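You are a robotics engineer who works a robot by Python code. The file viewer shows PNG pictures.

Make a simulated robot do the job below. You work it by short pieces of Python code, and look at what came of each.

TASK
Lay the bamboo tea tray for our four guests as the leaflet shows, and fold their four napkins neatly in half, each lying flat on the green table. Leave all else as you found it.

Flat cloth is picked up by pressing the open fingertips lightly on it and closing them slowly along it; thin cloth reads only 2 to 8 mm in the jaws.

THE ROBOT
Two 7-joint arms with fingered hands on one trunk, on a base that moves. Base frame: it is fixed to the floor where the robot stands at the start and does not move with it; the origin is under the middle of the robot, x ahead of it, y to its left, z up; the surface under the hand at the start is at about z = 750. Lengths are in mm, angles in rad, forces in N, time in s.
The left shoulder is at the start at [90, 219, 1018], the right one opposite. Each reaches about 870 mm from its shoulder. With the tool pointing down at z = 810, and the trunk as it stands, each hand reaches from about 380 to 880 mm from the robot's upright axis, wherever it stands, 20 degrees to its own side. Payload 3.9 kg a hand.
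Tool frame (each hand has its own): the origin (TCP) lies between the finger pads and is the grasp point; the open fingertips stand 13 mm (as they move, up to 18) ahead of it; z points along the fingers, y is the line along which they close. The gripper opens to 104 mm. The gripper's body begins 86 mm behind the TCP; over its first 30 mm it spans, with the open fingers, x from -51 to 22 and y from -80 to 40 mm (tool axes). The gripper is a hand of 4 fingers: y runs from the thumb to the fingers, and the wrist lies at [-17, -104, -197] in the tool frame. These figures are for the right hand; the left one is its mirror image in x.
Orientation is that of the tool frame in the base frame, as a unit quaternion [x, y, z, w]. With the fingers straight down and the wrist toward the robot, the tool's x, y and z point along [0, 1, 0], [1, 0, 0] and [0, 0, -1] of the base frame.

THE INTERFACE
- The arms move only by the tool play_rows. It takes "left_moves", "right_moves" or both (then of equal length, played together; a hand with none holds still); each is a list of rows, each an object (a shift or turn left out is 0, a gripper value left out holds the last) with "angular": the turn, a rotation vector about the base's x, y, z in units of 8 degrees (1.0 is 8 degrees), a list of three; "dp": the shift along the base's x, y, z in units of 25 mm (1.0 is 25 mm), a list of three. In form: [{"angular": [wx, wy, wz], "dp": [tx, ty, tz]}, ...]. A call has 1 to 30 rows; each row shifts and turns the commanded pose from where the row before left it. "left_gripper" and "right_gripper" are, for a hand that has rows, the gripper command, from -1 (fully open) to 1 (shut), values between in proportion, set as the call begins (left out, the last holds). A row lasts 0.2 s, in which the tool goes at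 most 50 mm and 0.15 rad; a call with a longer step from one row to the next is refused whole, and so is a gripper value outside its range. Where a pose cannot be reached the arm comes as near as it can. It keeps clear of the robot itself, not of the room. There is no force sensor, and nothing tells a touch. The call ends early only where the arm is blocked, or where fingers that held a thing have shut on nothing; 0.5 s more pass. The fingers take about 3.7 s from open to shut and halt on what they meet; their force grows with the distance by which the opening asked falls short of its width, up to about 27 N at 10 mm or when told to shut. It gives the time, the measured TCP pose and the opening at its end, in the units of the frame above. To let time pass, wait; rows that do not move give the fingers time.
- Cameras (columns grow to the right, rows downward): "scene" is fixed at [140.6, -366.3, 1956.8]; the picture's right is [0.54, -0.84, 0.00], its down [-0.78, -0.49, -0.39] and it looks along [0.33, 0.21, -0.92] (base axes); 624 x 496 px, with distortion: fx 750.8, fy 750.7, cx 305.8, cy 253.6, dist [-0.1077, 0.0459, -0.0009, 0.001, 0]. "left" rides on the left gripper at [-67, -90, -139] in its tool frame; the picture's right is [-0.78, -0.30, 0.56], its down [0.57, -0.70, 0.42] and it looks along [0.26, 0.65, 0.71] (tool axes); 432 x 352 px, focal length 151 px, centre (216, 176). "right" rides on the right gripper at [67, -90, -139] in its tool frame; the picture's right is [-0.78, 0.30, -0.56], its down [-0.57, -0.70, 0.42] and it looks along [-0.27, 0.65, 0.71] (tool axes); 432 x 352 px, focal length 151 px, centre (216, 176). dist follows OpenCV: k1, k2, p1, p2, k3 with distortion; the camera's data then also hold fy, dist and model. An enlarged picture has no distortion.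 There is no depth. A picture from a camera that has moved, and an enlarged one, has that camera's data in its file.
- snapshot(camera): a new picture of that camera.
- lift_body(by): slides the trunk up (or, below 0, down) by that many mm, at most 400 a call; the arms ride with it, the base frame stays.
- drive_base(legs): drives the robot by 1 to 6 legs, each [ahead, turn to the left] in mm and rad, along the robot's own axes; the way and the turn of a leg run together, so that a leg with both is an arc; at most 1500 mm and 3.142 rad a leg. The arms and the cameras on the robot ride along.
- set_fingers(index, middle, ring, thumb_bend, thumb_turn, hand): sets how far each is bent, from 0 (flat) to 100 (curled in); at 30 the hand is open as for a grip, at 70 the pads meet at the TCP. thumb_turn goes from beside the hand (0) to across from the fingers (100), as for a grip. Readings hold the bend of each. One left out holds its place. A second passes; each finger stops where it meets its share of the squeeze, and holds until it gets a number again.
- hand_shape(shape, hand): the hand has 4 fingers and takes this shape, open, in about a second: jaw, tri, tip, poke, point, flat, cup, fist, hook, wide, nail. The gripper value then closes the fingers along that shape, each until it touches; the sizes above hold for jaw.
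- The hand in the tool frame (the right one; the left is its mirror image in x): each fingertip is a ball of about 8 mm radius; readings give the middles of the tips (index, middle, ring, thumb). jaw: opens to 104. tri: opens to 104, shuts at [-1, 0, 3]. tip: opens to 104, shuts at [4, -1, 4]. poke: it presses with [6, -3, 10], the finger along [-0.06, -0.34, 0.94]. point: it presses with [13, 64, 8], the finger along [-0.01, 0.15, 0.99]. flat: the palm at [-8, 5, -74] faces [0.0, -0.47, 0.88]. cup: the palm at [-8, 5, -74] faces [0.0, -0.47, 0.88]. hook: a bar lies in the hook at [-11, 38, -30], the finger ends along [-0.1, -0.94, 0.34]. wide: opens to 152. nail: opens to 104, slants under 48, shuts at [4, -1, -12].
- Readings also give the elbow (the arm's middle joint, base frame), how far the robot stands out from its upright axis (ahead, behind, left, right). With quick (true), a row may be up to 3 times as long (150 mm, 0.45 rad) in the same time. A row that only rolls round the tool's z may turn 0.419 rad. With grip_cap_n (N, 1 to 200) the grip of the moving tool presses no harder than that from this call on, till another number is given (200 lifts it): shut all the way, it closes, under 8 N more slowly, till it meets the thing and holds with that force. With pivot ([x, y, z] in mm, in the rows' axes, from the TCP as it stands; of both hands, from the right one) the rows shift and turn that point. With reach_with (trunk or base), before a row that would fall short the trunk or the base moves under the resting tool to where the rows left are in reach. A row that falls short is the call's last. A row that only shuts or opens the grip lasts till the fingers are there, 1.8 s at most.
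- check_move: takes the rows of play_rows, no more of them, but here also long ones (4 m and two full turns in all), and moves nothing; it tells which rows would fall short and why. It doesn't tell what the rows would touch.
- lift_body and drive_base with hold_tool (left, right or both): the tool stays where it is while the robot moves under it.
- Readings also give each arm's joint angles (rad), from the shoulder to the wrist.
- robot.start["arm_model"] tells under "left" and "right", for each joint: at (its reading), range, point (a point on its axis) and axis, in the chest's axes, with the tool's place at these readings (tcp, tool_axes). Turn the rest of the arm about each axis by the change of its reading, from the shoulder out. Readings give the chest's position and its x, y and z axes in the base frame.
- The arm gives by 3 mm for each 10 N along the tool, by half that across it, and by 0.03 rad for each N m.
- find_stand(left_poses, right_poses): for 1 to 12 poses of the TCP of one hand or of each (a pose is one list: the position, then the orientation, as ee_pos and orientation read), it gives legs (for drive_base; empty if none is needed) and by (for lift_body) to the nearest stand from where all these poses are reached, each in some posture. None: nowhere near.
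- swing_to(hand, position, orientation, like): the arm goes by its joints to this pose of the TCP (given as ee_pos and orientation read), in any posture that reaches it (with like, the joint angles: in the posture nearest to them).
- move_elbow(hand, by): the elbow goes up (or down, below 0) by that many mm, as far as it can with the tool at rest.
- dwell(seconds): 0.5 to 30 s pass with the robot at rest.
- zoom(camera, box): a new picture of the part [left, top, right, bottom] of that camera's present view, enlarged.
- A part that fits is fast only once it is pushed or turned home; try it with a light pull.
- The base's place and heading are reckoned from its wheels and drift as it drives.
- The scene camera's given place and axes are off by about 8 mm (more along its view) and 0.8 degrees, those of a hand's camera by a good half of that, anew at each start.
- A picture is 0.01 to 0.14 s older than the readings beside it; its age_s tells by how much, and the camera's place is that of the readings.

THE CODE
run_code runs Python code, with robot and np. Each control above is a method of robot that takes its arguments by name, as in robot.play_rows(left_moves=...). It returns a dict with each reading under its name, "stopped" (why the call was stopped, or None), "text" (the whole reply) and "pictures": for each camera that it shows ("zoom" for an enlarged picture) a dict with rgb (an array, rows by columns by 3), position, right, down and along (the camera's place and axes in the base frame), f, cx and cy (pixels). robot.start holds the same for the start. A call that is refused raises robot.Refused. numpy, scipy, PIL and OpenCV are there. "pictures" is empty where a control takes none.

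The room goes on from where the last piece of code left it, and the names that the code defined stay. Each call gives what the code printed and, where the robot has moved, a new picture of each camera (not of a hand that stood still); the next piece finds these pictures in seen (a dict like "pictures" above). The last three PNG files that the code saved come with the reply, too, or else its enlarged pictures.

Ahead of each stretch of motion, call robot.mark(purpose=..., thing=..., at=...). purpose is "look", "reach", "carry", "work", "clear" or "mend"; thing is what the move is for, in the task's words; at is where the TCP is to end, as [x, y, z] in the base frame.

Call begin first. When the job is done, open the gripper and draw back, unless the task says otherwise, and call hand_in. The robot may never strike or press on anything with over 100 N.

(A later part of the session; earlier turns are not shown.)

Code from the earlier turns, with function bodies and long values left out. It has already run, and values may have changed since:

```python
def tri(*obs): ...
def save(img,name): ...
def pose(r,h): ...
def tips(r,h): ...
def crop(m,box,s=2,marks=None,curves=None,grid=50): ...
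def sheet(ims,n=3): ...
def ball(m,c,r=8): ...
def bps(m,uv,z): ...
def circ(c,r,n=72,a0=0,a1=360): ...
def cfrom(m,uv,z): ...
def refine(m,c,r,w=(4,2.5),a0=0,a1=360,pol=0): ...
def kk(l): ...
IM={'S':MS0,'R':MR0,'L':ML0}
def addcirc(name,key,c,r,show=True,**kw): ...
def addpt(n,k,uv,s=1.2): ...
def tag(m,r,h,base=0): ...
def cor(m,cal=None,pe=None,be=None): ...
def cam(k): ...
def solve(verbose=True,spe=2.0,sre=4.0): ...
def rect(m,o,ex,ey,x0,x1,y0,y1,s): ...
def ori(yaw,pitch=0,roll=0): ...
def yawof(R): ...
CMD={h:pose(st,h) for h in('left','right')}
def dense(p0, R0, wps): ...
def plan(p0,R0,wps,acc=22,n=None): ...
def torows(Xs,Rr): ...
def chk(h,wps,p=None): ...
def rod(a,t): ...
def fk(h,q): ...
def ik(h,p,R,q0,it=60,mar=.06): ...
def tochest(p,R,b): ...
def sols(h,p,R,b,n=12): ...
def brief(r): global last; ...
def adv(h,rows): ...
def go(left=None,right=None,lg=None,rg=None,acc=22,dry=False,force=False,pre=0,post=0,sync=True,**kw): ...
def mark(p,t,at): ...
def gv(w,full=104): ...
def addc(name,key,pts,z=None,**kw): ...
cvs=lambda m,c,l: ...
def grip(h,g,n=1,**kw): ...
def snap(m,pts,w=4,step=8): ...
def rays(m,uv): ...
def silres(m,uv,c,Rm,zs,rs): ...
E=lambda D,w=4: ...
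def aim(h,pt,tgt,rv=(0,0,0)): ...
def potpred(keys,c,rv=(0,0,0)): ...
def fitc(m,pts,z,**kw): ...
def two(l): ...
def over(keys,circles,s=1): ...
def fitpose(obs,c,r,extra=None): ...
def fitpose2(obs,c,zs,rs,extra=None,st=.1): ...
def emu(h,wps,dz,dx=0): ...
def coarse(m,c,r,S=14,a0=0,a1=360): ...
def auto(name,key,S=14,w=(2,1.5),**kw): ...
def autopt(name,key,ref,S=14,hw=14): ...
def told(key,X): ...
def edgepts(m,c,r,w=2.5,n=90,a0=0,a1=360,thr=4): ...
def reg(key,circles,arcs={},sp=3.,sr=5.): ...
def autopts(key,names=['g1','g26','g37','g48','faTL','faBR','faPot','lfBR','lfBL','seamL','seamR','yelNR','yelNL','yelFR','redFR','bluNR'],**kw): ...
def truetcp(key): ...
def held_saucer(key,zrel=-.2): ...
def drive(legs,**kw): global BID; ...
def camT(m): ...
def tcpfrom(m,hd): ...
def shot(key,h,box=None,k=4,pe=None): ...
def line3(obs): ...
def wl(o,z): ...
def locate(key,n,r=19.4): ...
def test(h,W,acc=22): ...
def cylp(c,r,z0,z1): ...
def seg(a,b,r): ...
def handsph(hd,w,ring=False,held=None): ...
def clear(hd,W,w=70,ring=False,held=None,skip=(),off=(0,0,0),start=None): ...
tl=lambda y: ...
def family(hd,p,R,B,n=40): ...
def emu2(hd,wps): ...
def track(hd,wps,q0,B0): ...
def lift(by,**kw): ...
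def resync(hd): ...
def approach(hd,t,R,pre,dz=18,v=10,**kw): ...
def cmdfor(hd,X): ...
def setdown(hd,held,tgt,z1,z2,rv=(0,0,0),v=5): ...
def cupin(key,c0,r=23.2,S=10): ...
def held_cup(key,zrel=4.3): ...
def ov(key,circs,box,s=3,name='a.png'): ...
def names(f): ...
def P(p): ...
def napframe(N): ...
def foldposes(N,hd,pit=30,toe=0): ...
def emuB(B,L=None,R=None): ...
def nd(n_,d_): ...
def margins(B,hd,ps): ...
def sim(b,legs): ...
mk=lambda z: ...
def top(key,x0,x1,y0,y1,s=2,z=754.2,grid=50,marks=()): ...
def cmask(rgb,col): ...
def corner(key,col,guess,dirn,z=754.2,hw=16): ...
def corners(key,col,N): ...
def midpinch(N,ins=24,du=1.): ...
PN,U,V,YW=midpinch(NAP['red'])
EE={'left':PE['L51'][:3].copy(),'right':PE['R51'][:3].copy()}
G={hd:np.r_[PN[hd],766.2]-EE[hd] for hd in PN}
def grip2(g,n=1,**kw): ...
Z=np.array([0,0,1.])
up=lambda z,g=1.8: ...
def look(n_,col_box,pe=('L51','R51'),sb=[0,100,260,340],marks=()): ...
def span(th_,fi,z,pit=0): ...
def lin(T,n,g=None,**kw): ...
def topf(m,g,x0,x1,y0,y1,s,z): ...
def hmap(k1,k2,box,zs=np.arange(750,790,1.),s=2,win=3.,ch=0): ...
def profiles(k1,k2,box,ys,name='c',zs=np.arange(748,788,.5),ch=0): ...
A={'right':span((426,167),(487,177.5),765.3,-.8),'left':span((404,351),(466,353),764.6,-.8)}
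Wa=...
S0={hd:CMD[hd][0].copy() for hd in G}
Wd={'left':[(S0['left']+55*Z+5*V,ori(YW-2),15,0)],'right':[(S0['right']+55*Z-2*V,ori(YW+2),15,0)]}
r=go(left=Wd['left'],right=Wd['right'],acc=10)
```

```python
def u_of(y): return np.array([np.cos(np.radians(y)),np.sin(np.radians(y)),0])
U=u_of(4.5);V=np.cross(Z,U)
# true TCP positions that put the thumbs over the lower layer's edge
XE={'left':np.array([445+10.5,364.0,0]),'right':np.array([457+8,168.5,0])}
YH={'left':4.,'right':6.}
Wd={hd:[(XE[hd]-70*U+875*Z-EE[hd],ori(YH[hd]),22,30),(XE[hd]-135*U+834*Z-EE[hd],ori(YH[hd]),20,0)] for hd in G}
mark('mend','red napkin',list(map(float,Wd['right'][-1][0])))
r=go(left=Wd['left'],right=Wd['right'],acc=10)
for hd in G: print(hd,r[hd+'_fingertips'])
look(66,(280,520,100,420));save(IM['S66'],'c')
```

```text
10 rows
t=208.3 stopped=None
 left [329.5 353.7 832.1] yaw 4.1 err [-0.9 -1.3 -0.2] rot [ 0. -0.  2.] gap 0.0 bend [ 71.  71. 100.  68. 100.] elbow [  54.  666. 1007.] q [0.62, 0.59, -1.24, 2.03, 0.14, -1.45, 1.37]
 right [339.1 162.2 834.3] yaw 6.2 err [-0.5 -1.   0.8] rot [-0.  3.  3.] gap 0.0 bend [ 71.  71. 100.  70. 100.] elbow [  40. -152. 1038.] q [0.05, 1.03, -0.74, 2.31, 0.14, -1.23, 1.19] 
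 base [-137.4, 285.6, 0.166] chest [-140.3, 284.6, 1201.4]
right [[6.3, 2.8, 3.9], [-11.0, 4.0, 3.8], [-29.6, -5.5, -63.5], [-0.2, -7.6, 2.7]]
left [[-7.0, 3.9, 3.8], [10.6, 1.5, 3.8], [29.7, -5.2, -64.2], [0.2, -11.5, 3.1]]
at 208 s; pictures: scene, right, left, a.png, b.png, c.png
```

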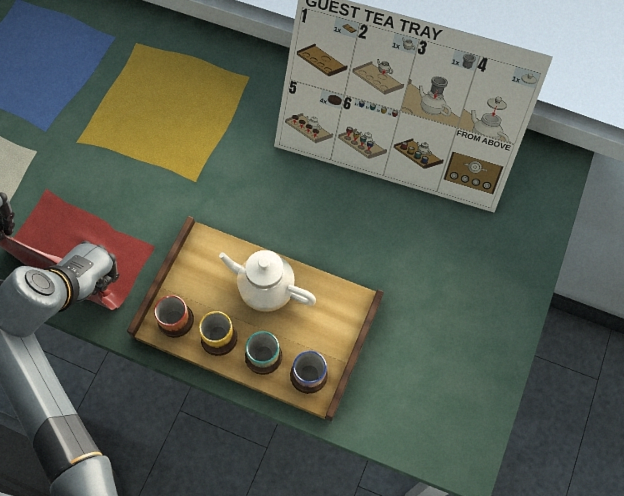

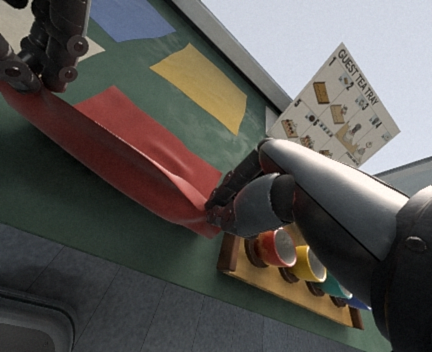

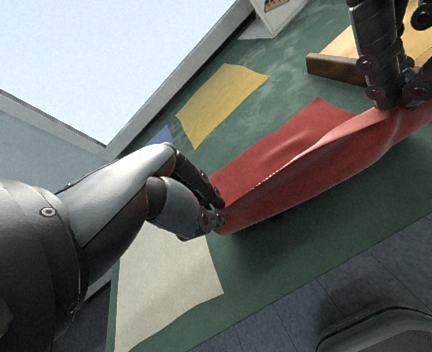

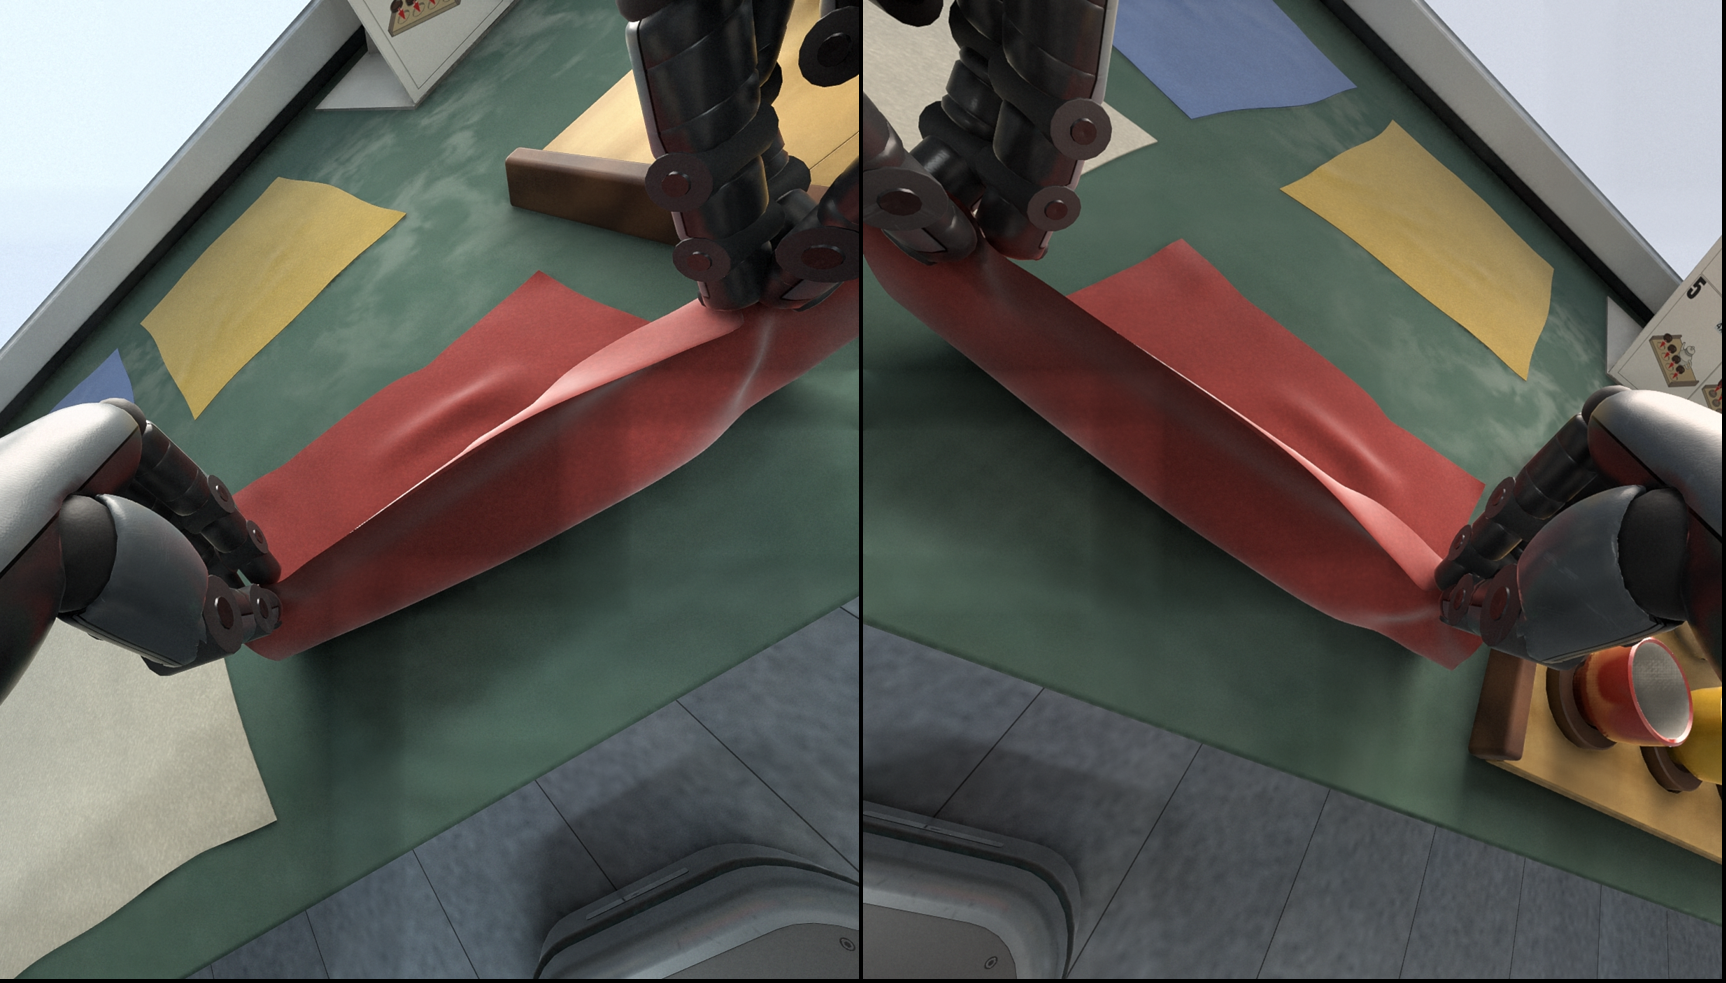

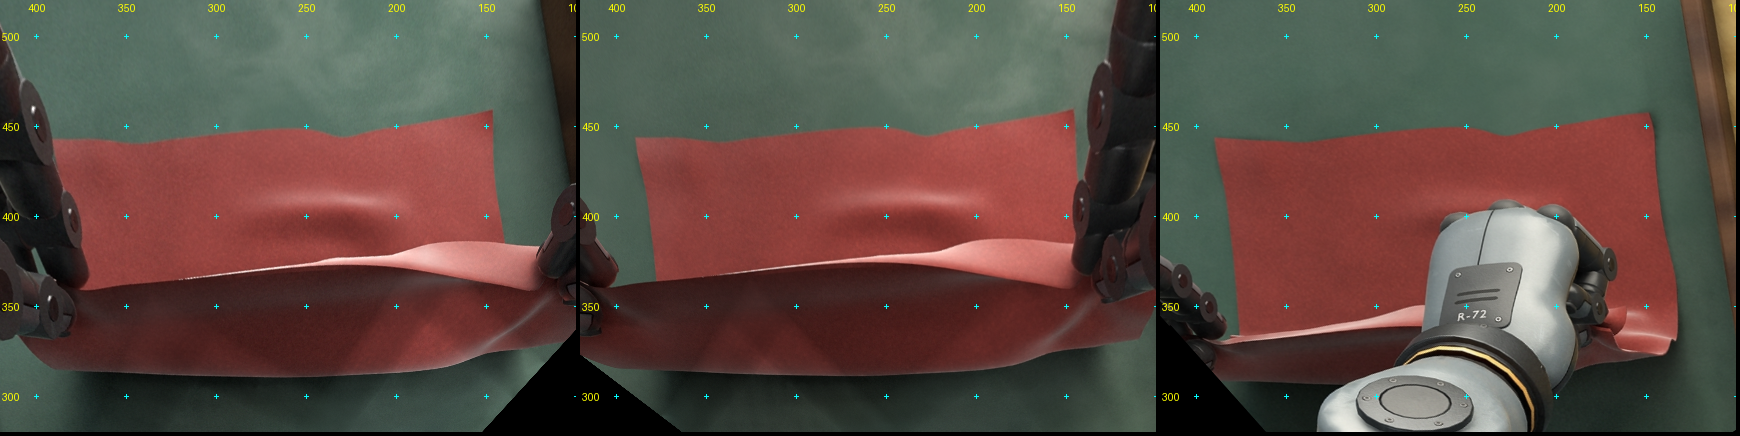

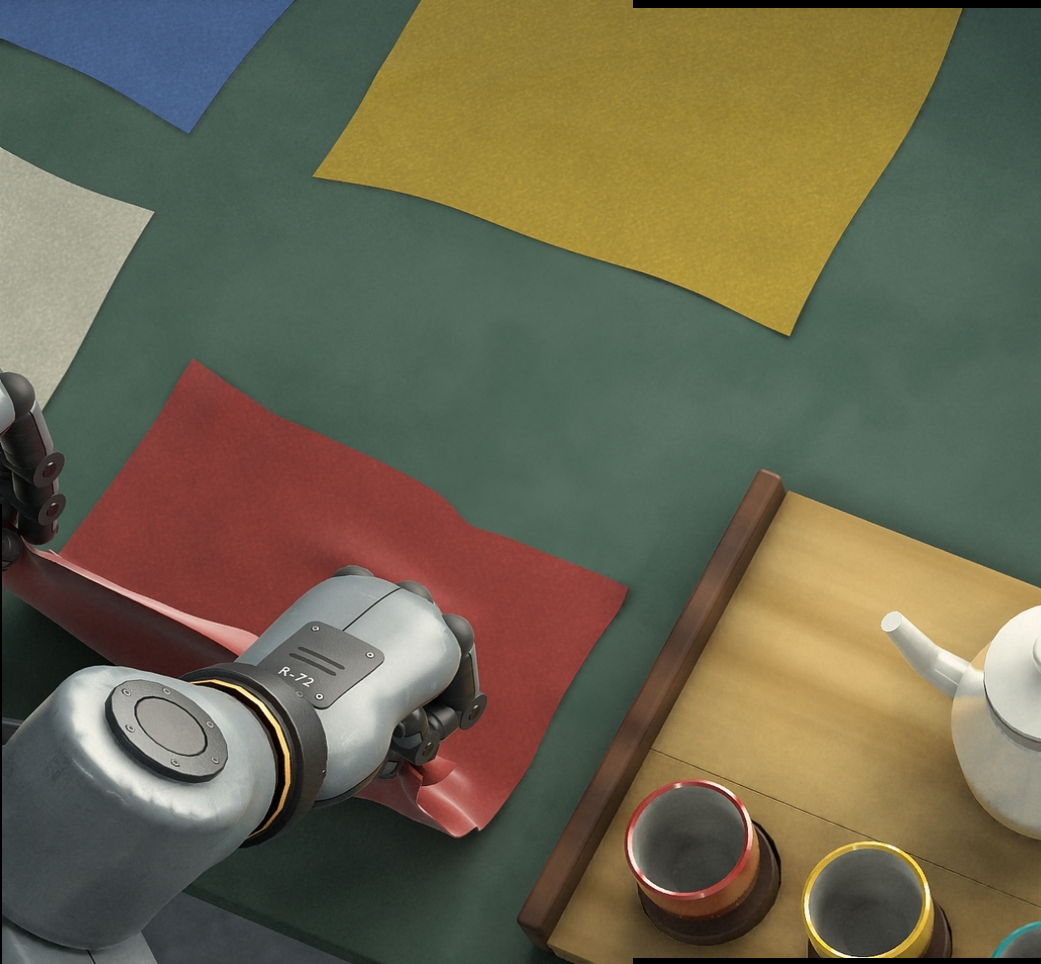

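```python
Wd={hd:[(XE[hd]-22*U+938*Z-EE[hd],ori(YH[hd]),32,0)] for hd in G}
mark('mend','red napkin',list(map(float,XE['right']-138*U+834*Z-EE['right'])))
r=go(left=Wd['left'],right=Wd['right'],acc=12)
shot('S67','scene',[0,100,260,340]);shot('R67','right',[0,0,300,300],pe='R51');save(sheet([IM['S67']['rgb'],crop(IM['R67'],[0,0,1100,1100],.85,grid=0)],2),'a')
```

```text
7 rows
t=210.1 stopped=None
 left [442.  361.8 936.1] yaw 4.0 err [-1.  -2.  -0.2] rot [-0.  3. -0.] gap 0.0 bend [ 71.  71. 100.  68. 100.] elbow [ 125.  639. 1059.] q [0.9, 0.51, -1.02, 1.81, 0.45, -1.48, 1.18]
 right [452.9 171.1 938. ] yaw 6.2 err [ 0.6 -1.   0.5] rot [-3.  6.  3.] gap 0.0 bend [ 71.  71. 100.  70. 100.] elbow [ 133. -120. 1062.] q [0.44, 0.99, -0.61, 2.14, 0.54, -1.39, 1.01] 
 base [-137.4, 285.6, 0.166] chest [-140.1, 284.6, 1201.4]
at 211 s; pictures: scene, right, left
```

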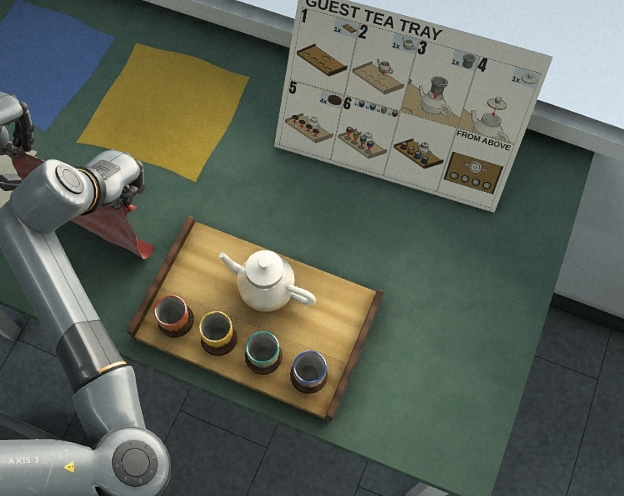

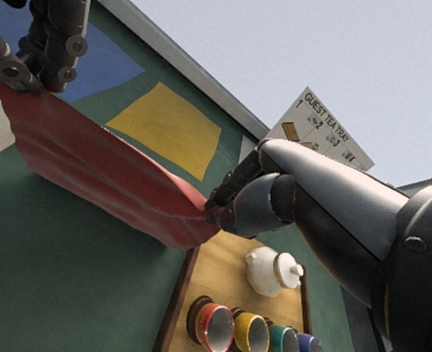

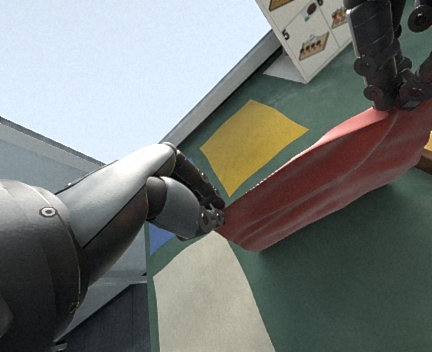

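```python
Wd={hd:[(XE[hd]-138*U+834*Z-EE[hd],ori(YH[hd]),24,0)] for hd in G}
r=go(left=Wd['left'],right=Wd['right'],acc=10)
look(68,(280,520,100,420))
save(sheet([crop(IM['S68'],[0,350,750,900],1.2,grid=0),crop(IM['S67'],[0,200,750,750],1.2,grid=0)],2),'c')
```

```text
9 rows
t=212.8 stopped=None
 left [326.7 353.3 832.3] yaw 4.1 err [-0.7 -1.4  0. ] rot [-0.  3.  2.] gap 0.0 bend [ 71.  71. 100.  68. 100.] elbow [  52.  666. 1005.] q [0.61, 0.59, -1.23, 2.04, 0.13, -1.46, 1.37]
 right [336.4 161.9 834.1] yaw 6.2 err [-0.2 -1.1  0.6] rot [-0.  3.  3.] gap 0.0 bend [ 71.  71. 100.  70. 100.] elbow [  39. -153. 1039.] q [0.04, 1.04, -0.74, 2.32, 0.14, -1.23, 1.19] 
 base [-137.4, 285.6, 0.166] chest [-140.3, 284.7, 1201.2]
at 213 s; pictures: scene, right, left, a.png, b.png, c.png
```

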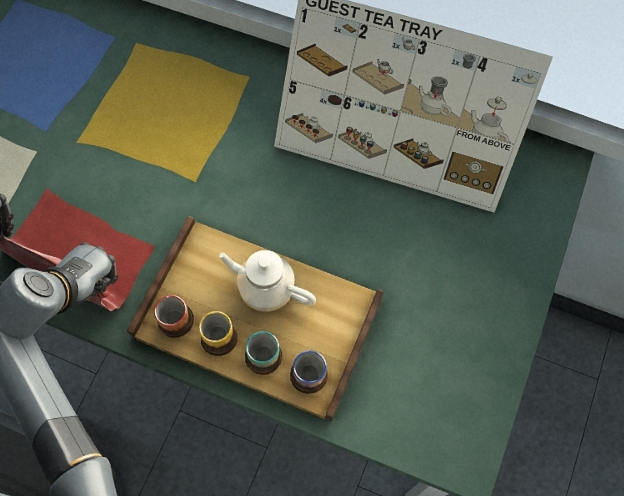

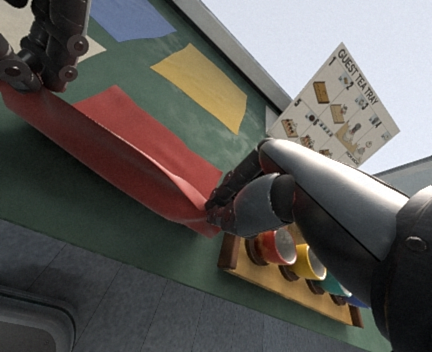

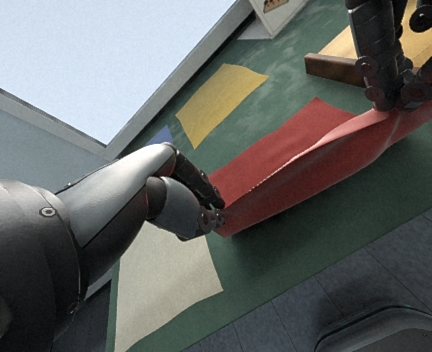

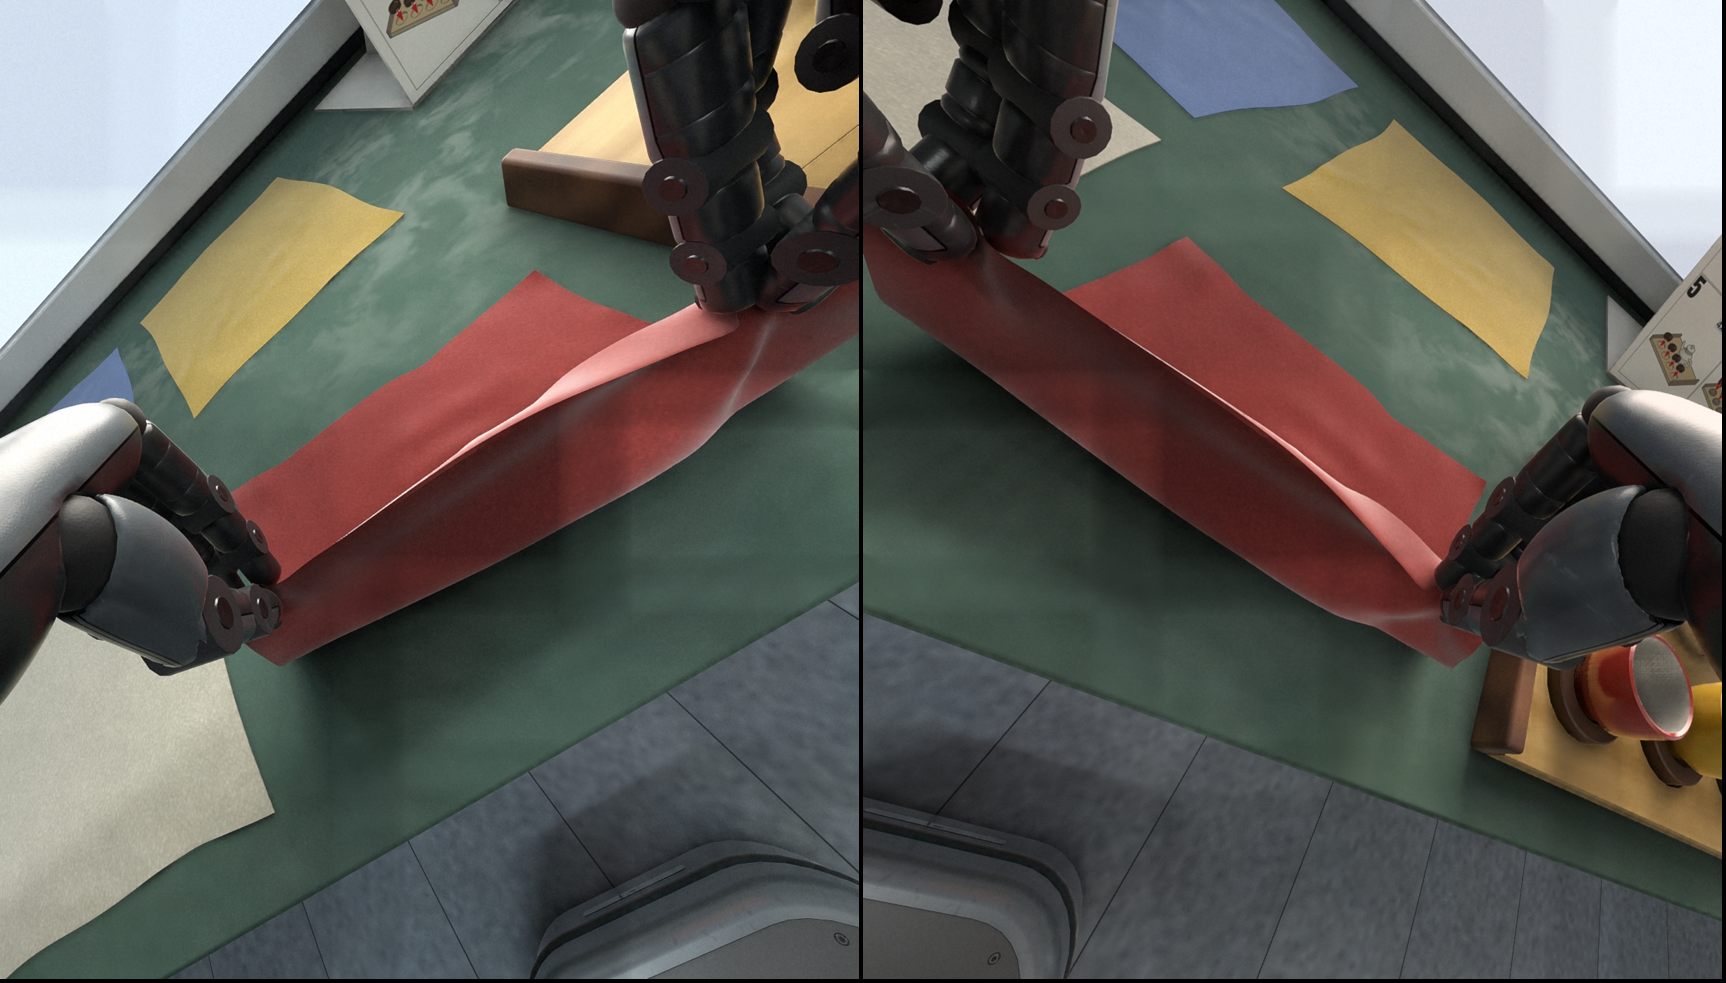

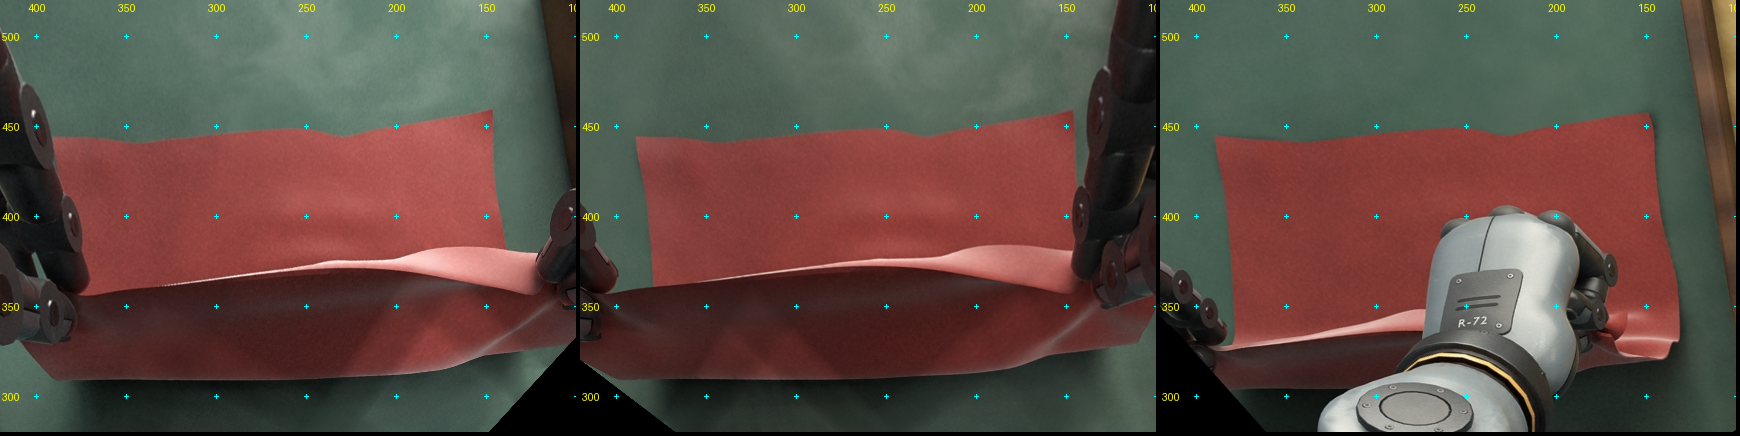

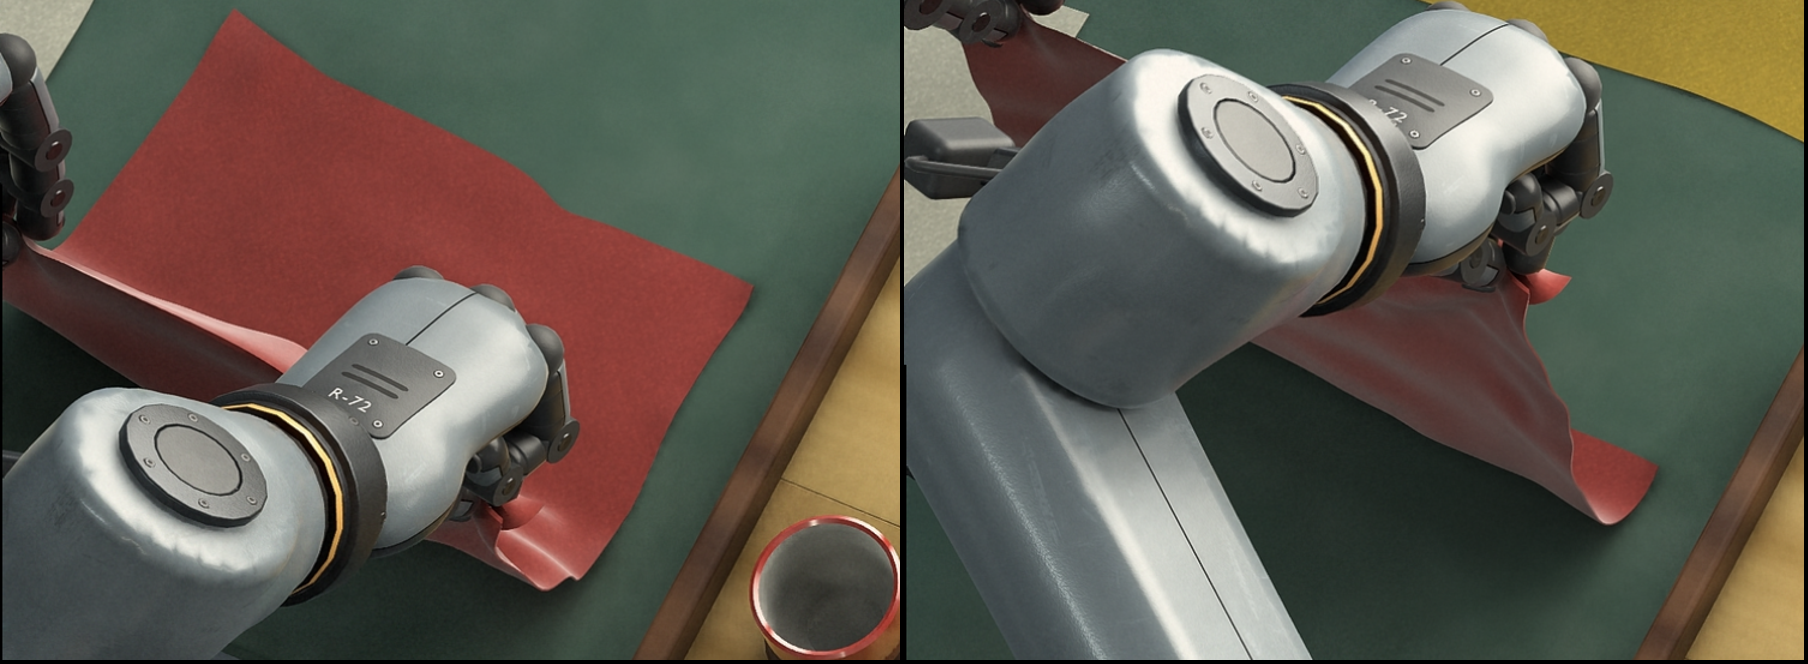

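```python
FT={'left':np.array([403.5,361,0]),'right':np.array([410.2,164.2,0])}
Wd={hd:[(FT[hd]-52*U+832*Z-EE[hd],ori(YH[hd],8),20,25),(FT[hd]-12*U+802*Z-EE[hd],ori(YH[hd],17),18,14),(FT[hd]+786*Z-EE[hd],ori(YH[hd],20),12,6),(FT[hd]+775*Z-EE[hd],ori(YH[hd],20),7,0)] for hd in G}
mark('work','red napkin',list(map(float,Wd['right'][-1][0])))
r=go(left=Wd['left'],right=Wd['right'],acc=10)
look(69,(280,520,100,420));save(crop(IM['S69'],[0,300,750,900],1.6,grid=0),'c')
```

```text
10 rows
t=215.4 stopped=None
 left [412.1 361.  773.2] yaw 4.0 err [-0.8 -1.6 -0.1] rot [ 2. -1.  1.] gap 0.0 bend [ 71.  71. 100.  68. 100.] elbow [ 52. 644. 989.] q [0.6, 0.51, -1.34, 1.62, -0.35, -1.09, 1.61]
 right [419.5 169.  775.8] yaw 6.1 err [ 0.1 -0.5  1.3] rot [2. 1. 3.] gap 0.0 bend [ 71.  71. 100.  70. 100.] elbow [  27. -115.  991.] q [0.02, 0.83, -0.79, 1.89, -0.45, -0.83, 1.42] 
 base [-137.4, 285.6, 0.166] chest [-140.2, 285.0, 1200.7]
at 216 s; pictures: scene, right, left, a.png, b.png, c.png
```

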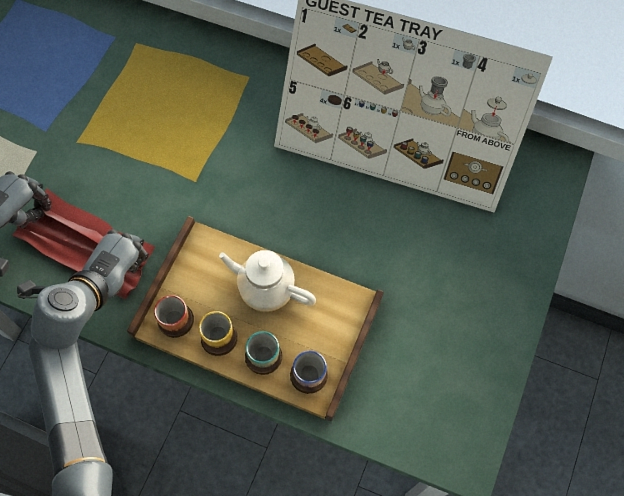

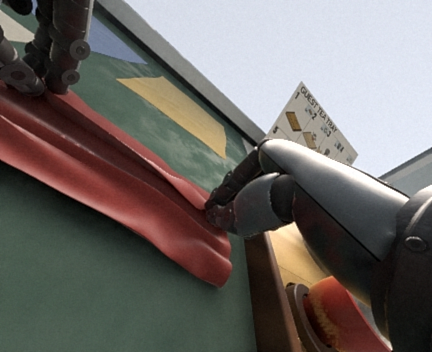

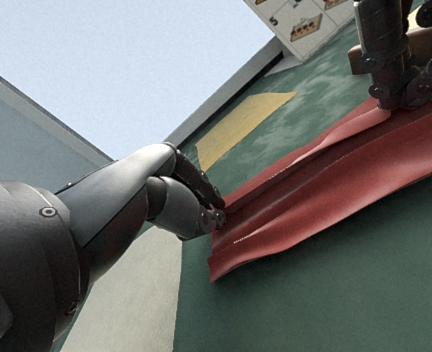

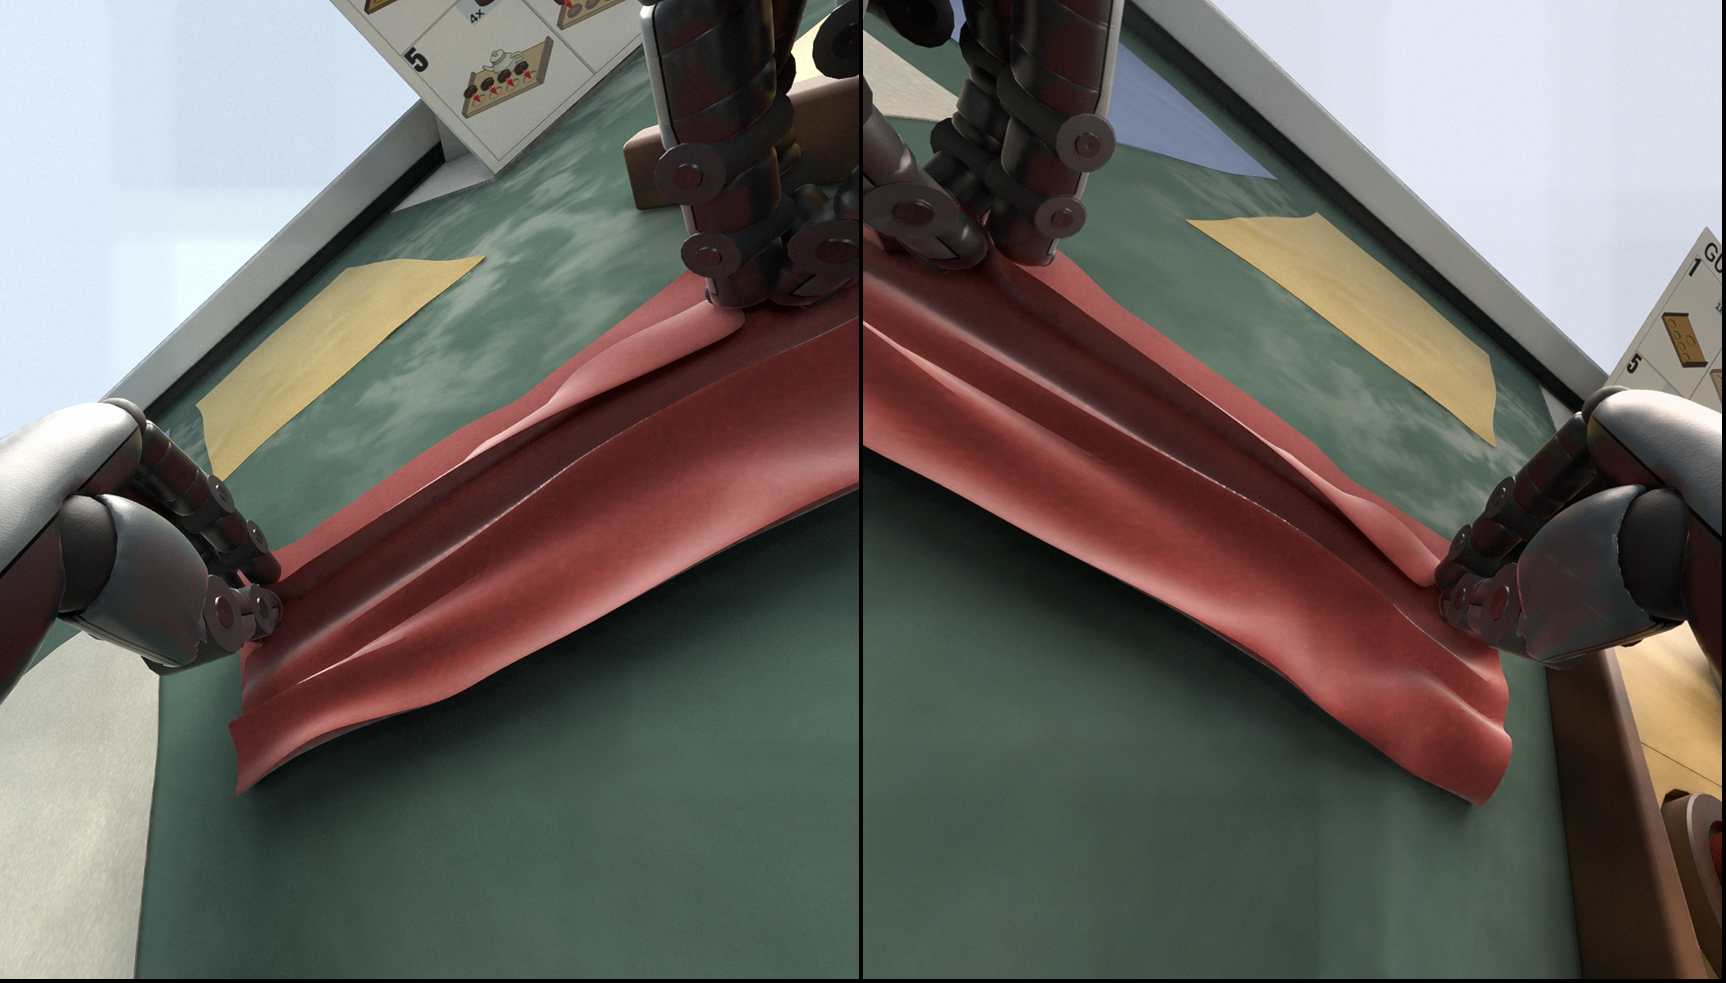

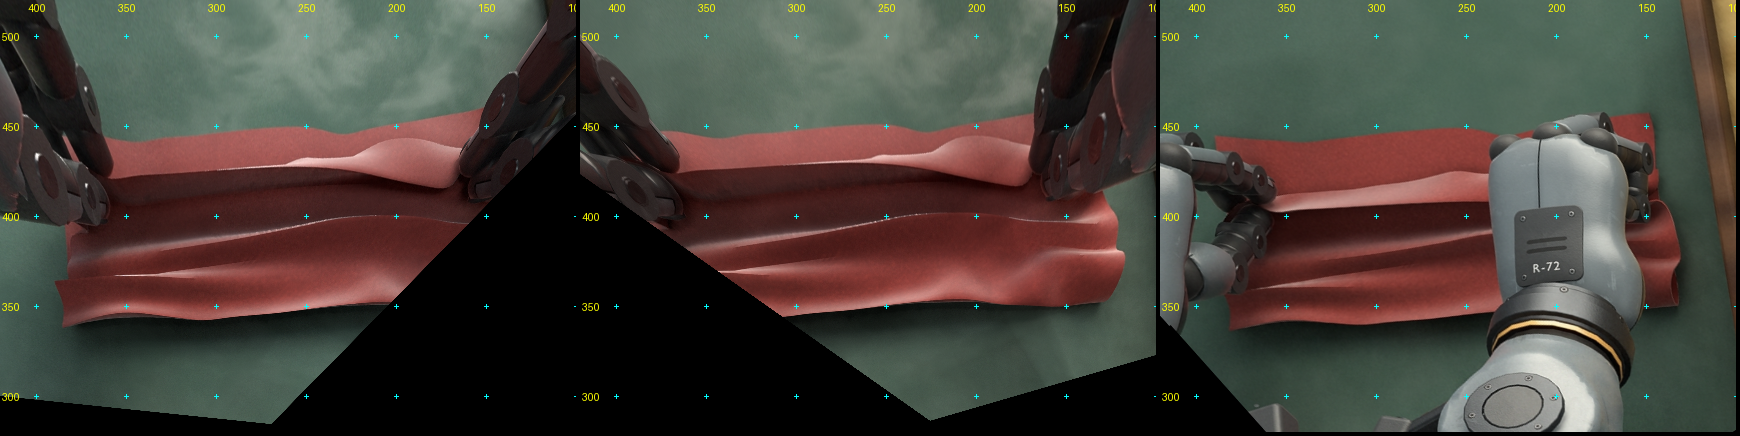

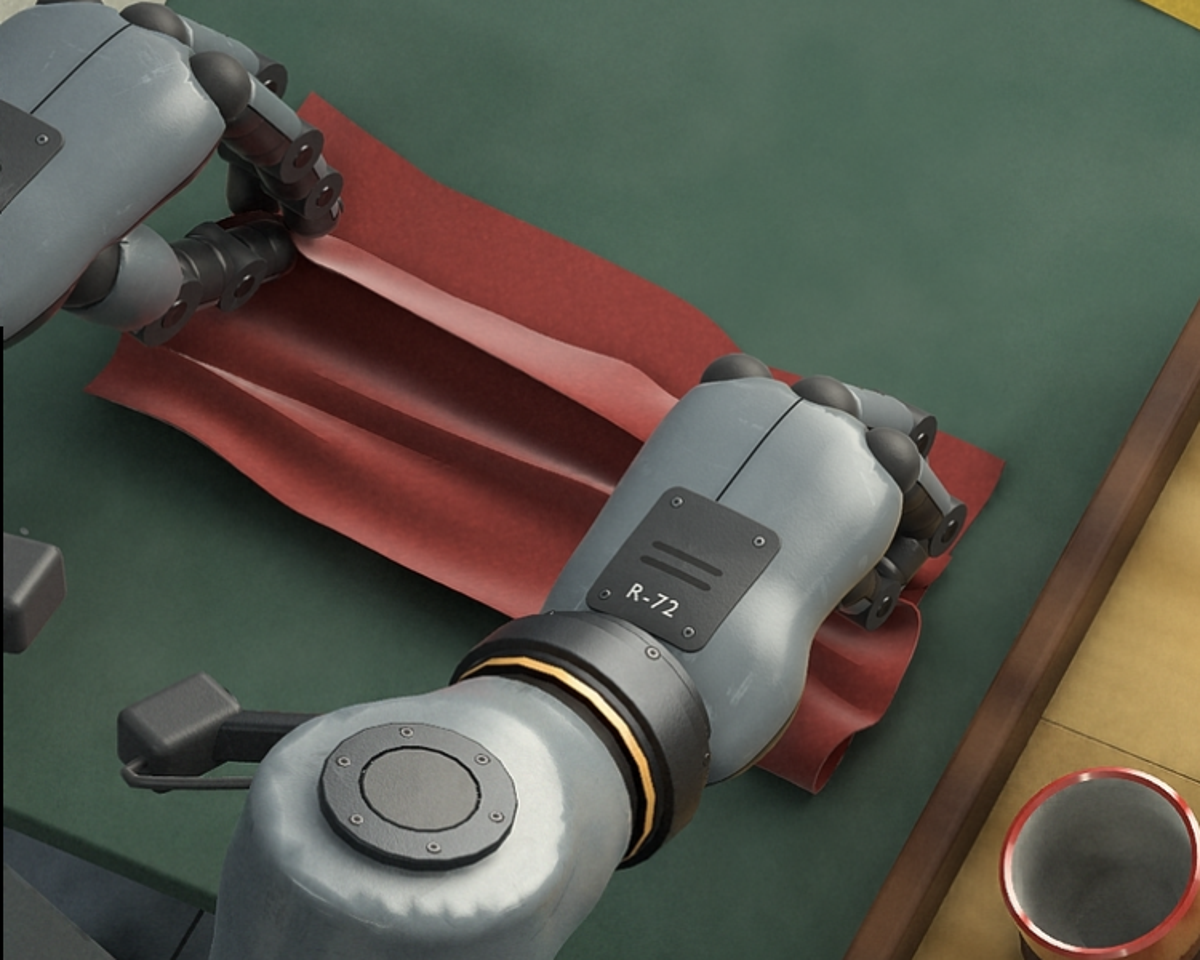

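```python
Wd={hd:[(XE[hd]-95*U+835*Z-EE[hd],ori(YH[hd],8),26,35),(XE[hd]-150*U+826*Z-EE[hd],ori(YH[hd],4),24,25),(XE[hd]-198*U+790*Z-EE[hd],ori(YH[hd],4),16,0)] for hd in G}
mark('mend','red napkin',list(map(float,Wd['right'][-1][0])))
r=go(left=Wd['left'],right=Wd['right'],acc=10)
look(70,(230,480,100,420));save(crop(IM['S70'],[0,300,750,960],1.3,grid=0),'c')
```

```text
11 rows
t=218.2 stopped=None
 left [266.9 348.7 788.7] yaw 3.9 err [-0.7 -1.3  0.4] rot [ 3. -1. -2.] gap 0.0 bend [ 71.  71. 100.  68. 100.] elbow [ 11. 675. 985.] q [0.48, 0.63, -1.39, 2.08, -0.15, -1.42, 1.5]
 right [276.1 157.4 790.3] yaw 6.3 err [-0.7 -0.9  0.8] rot [-4. -1.  4.] gap 0.0 bend [ 70.  71. 100.  70. 100.] elbow [ -19. -162. 1035.] q [-0.18, 1.04, -0.83, 2.33, -0.24, -1.1, 1.33] 
 base [-137.4, 285.6, 0.166] chest [-140.3, 284.9, 1200.7]
at 218 s; pictures: scene, right, left, a.png, b.png, c.png
```

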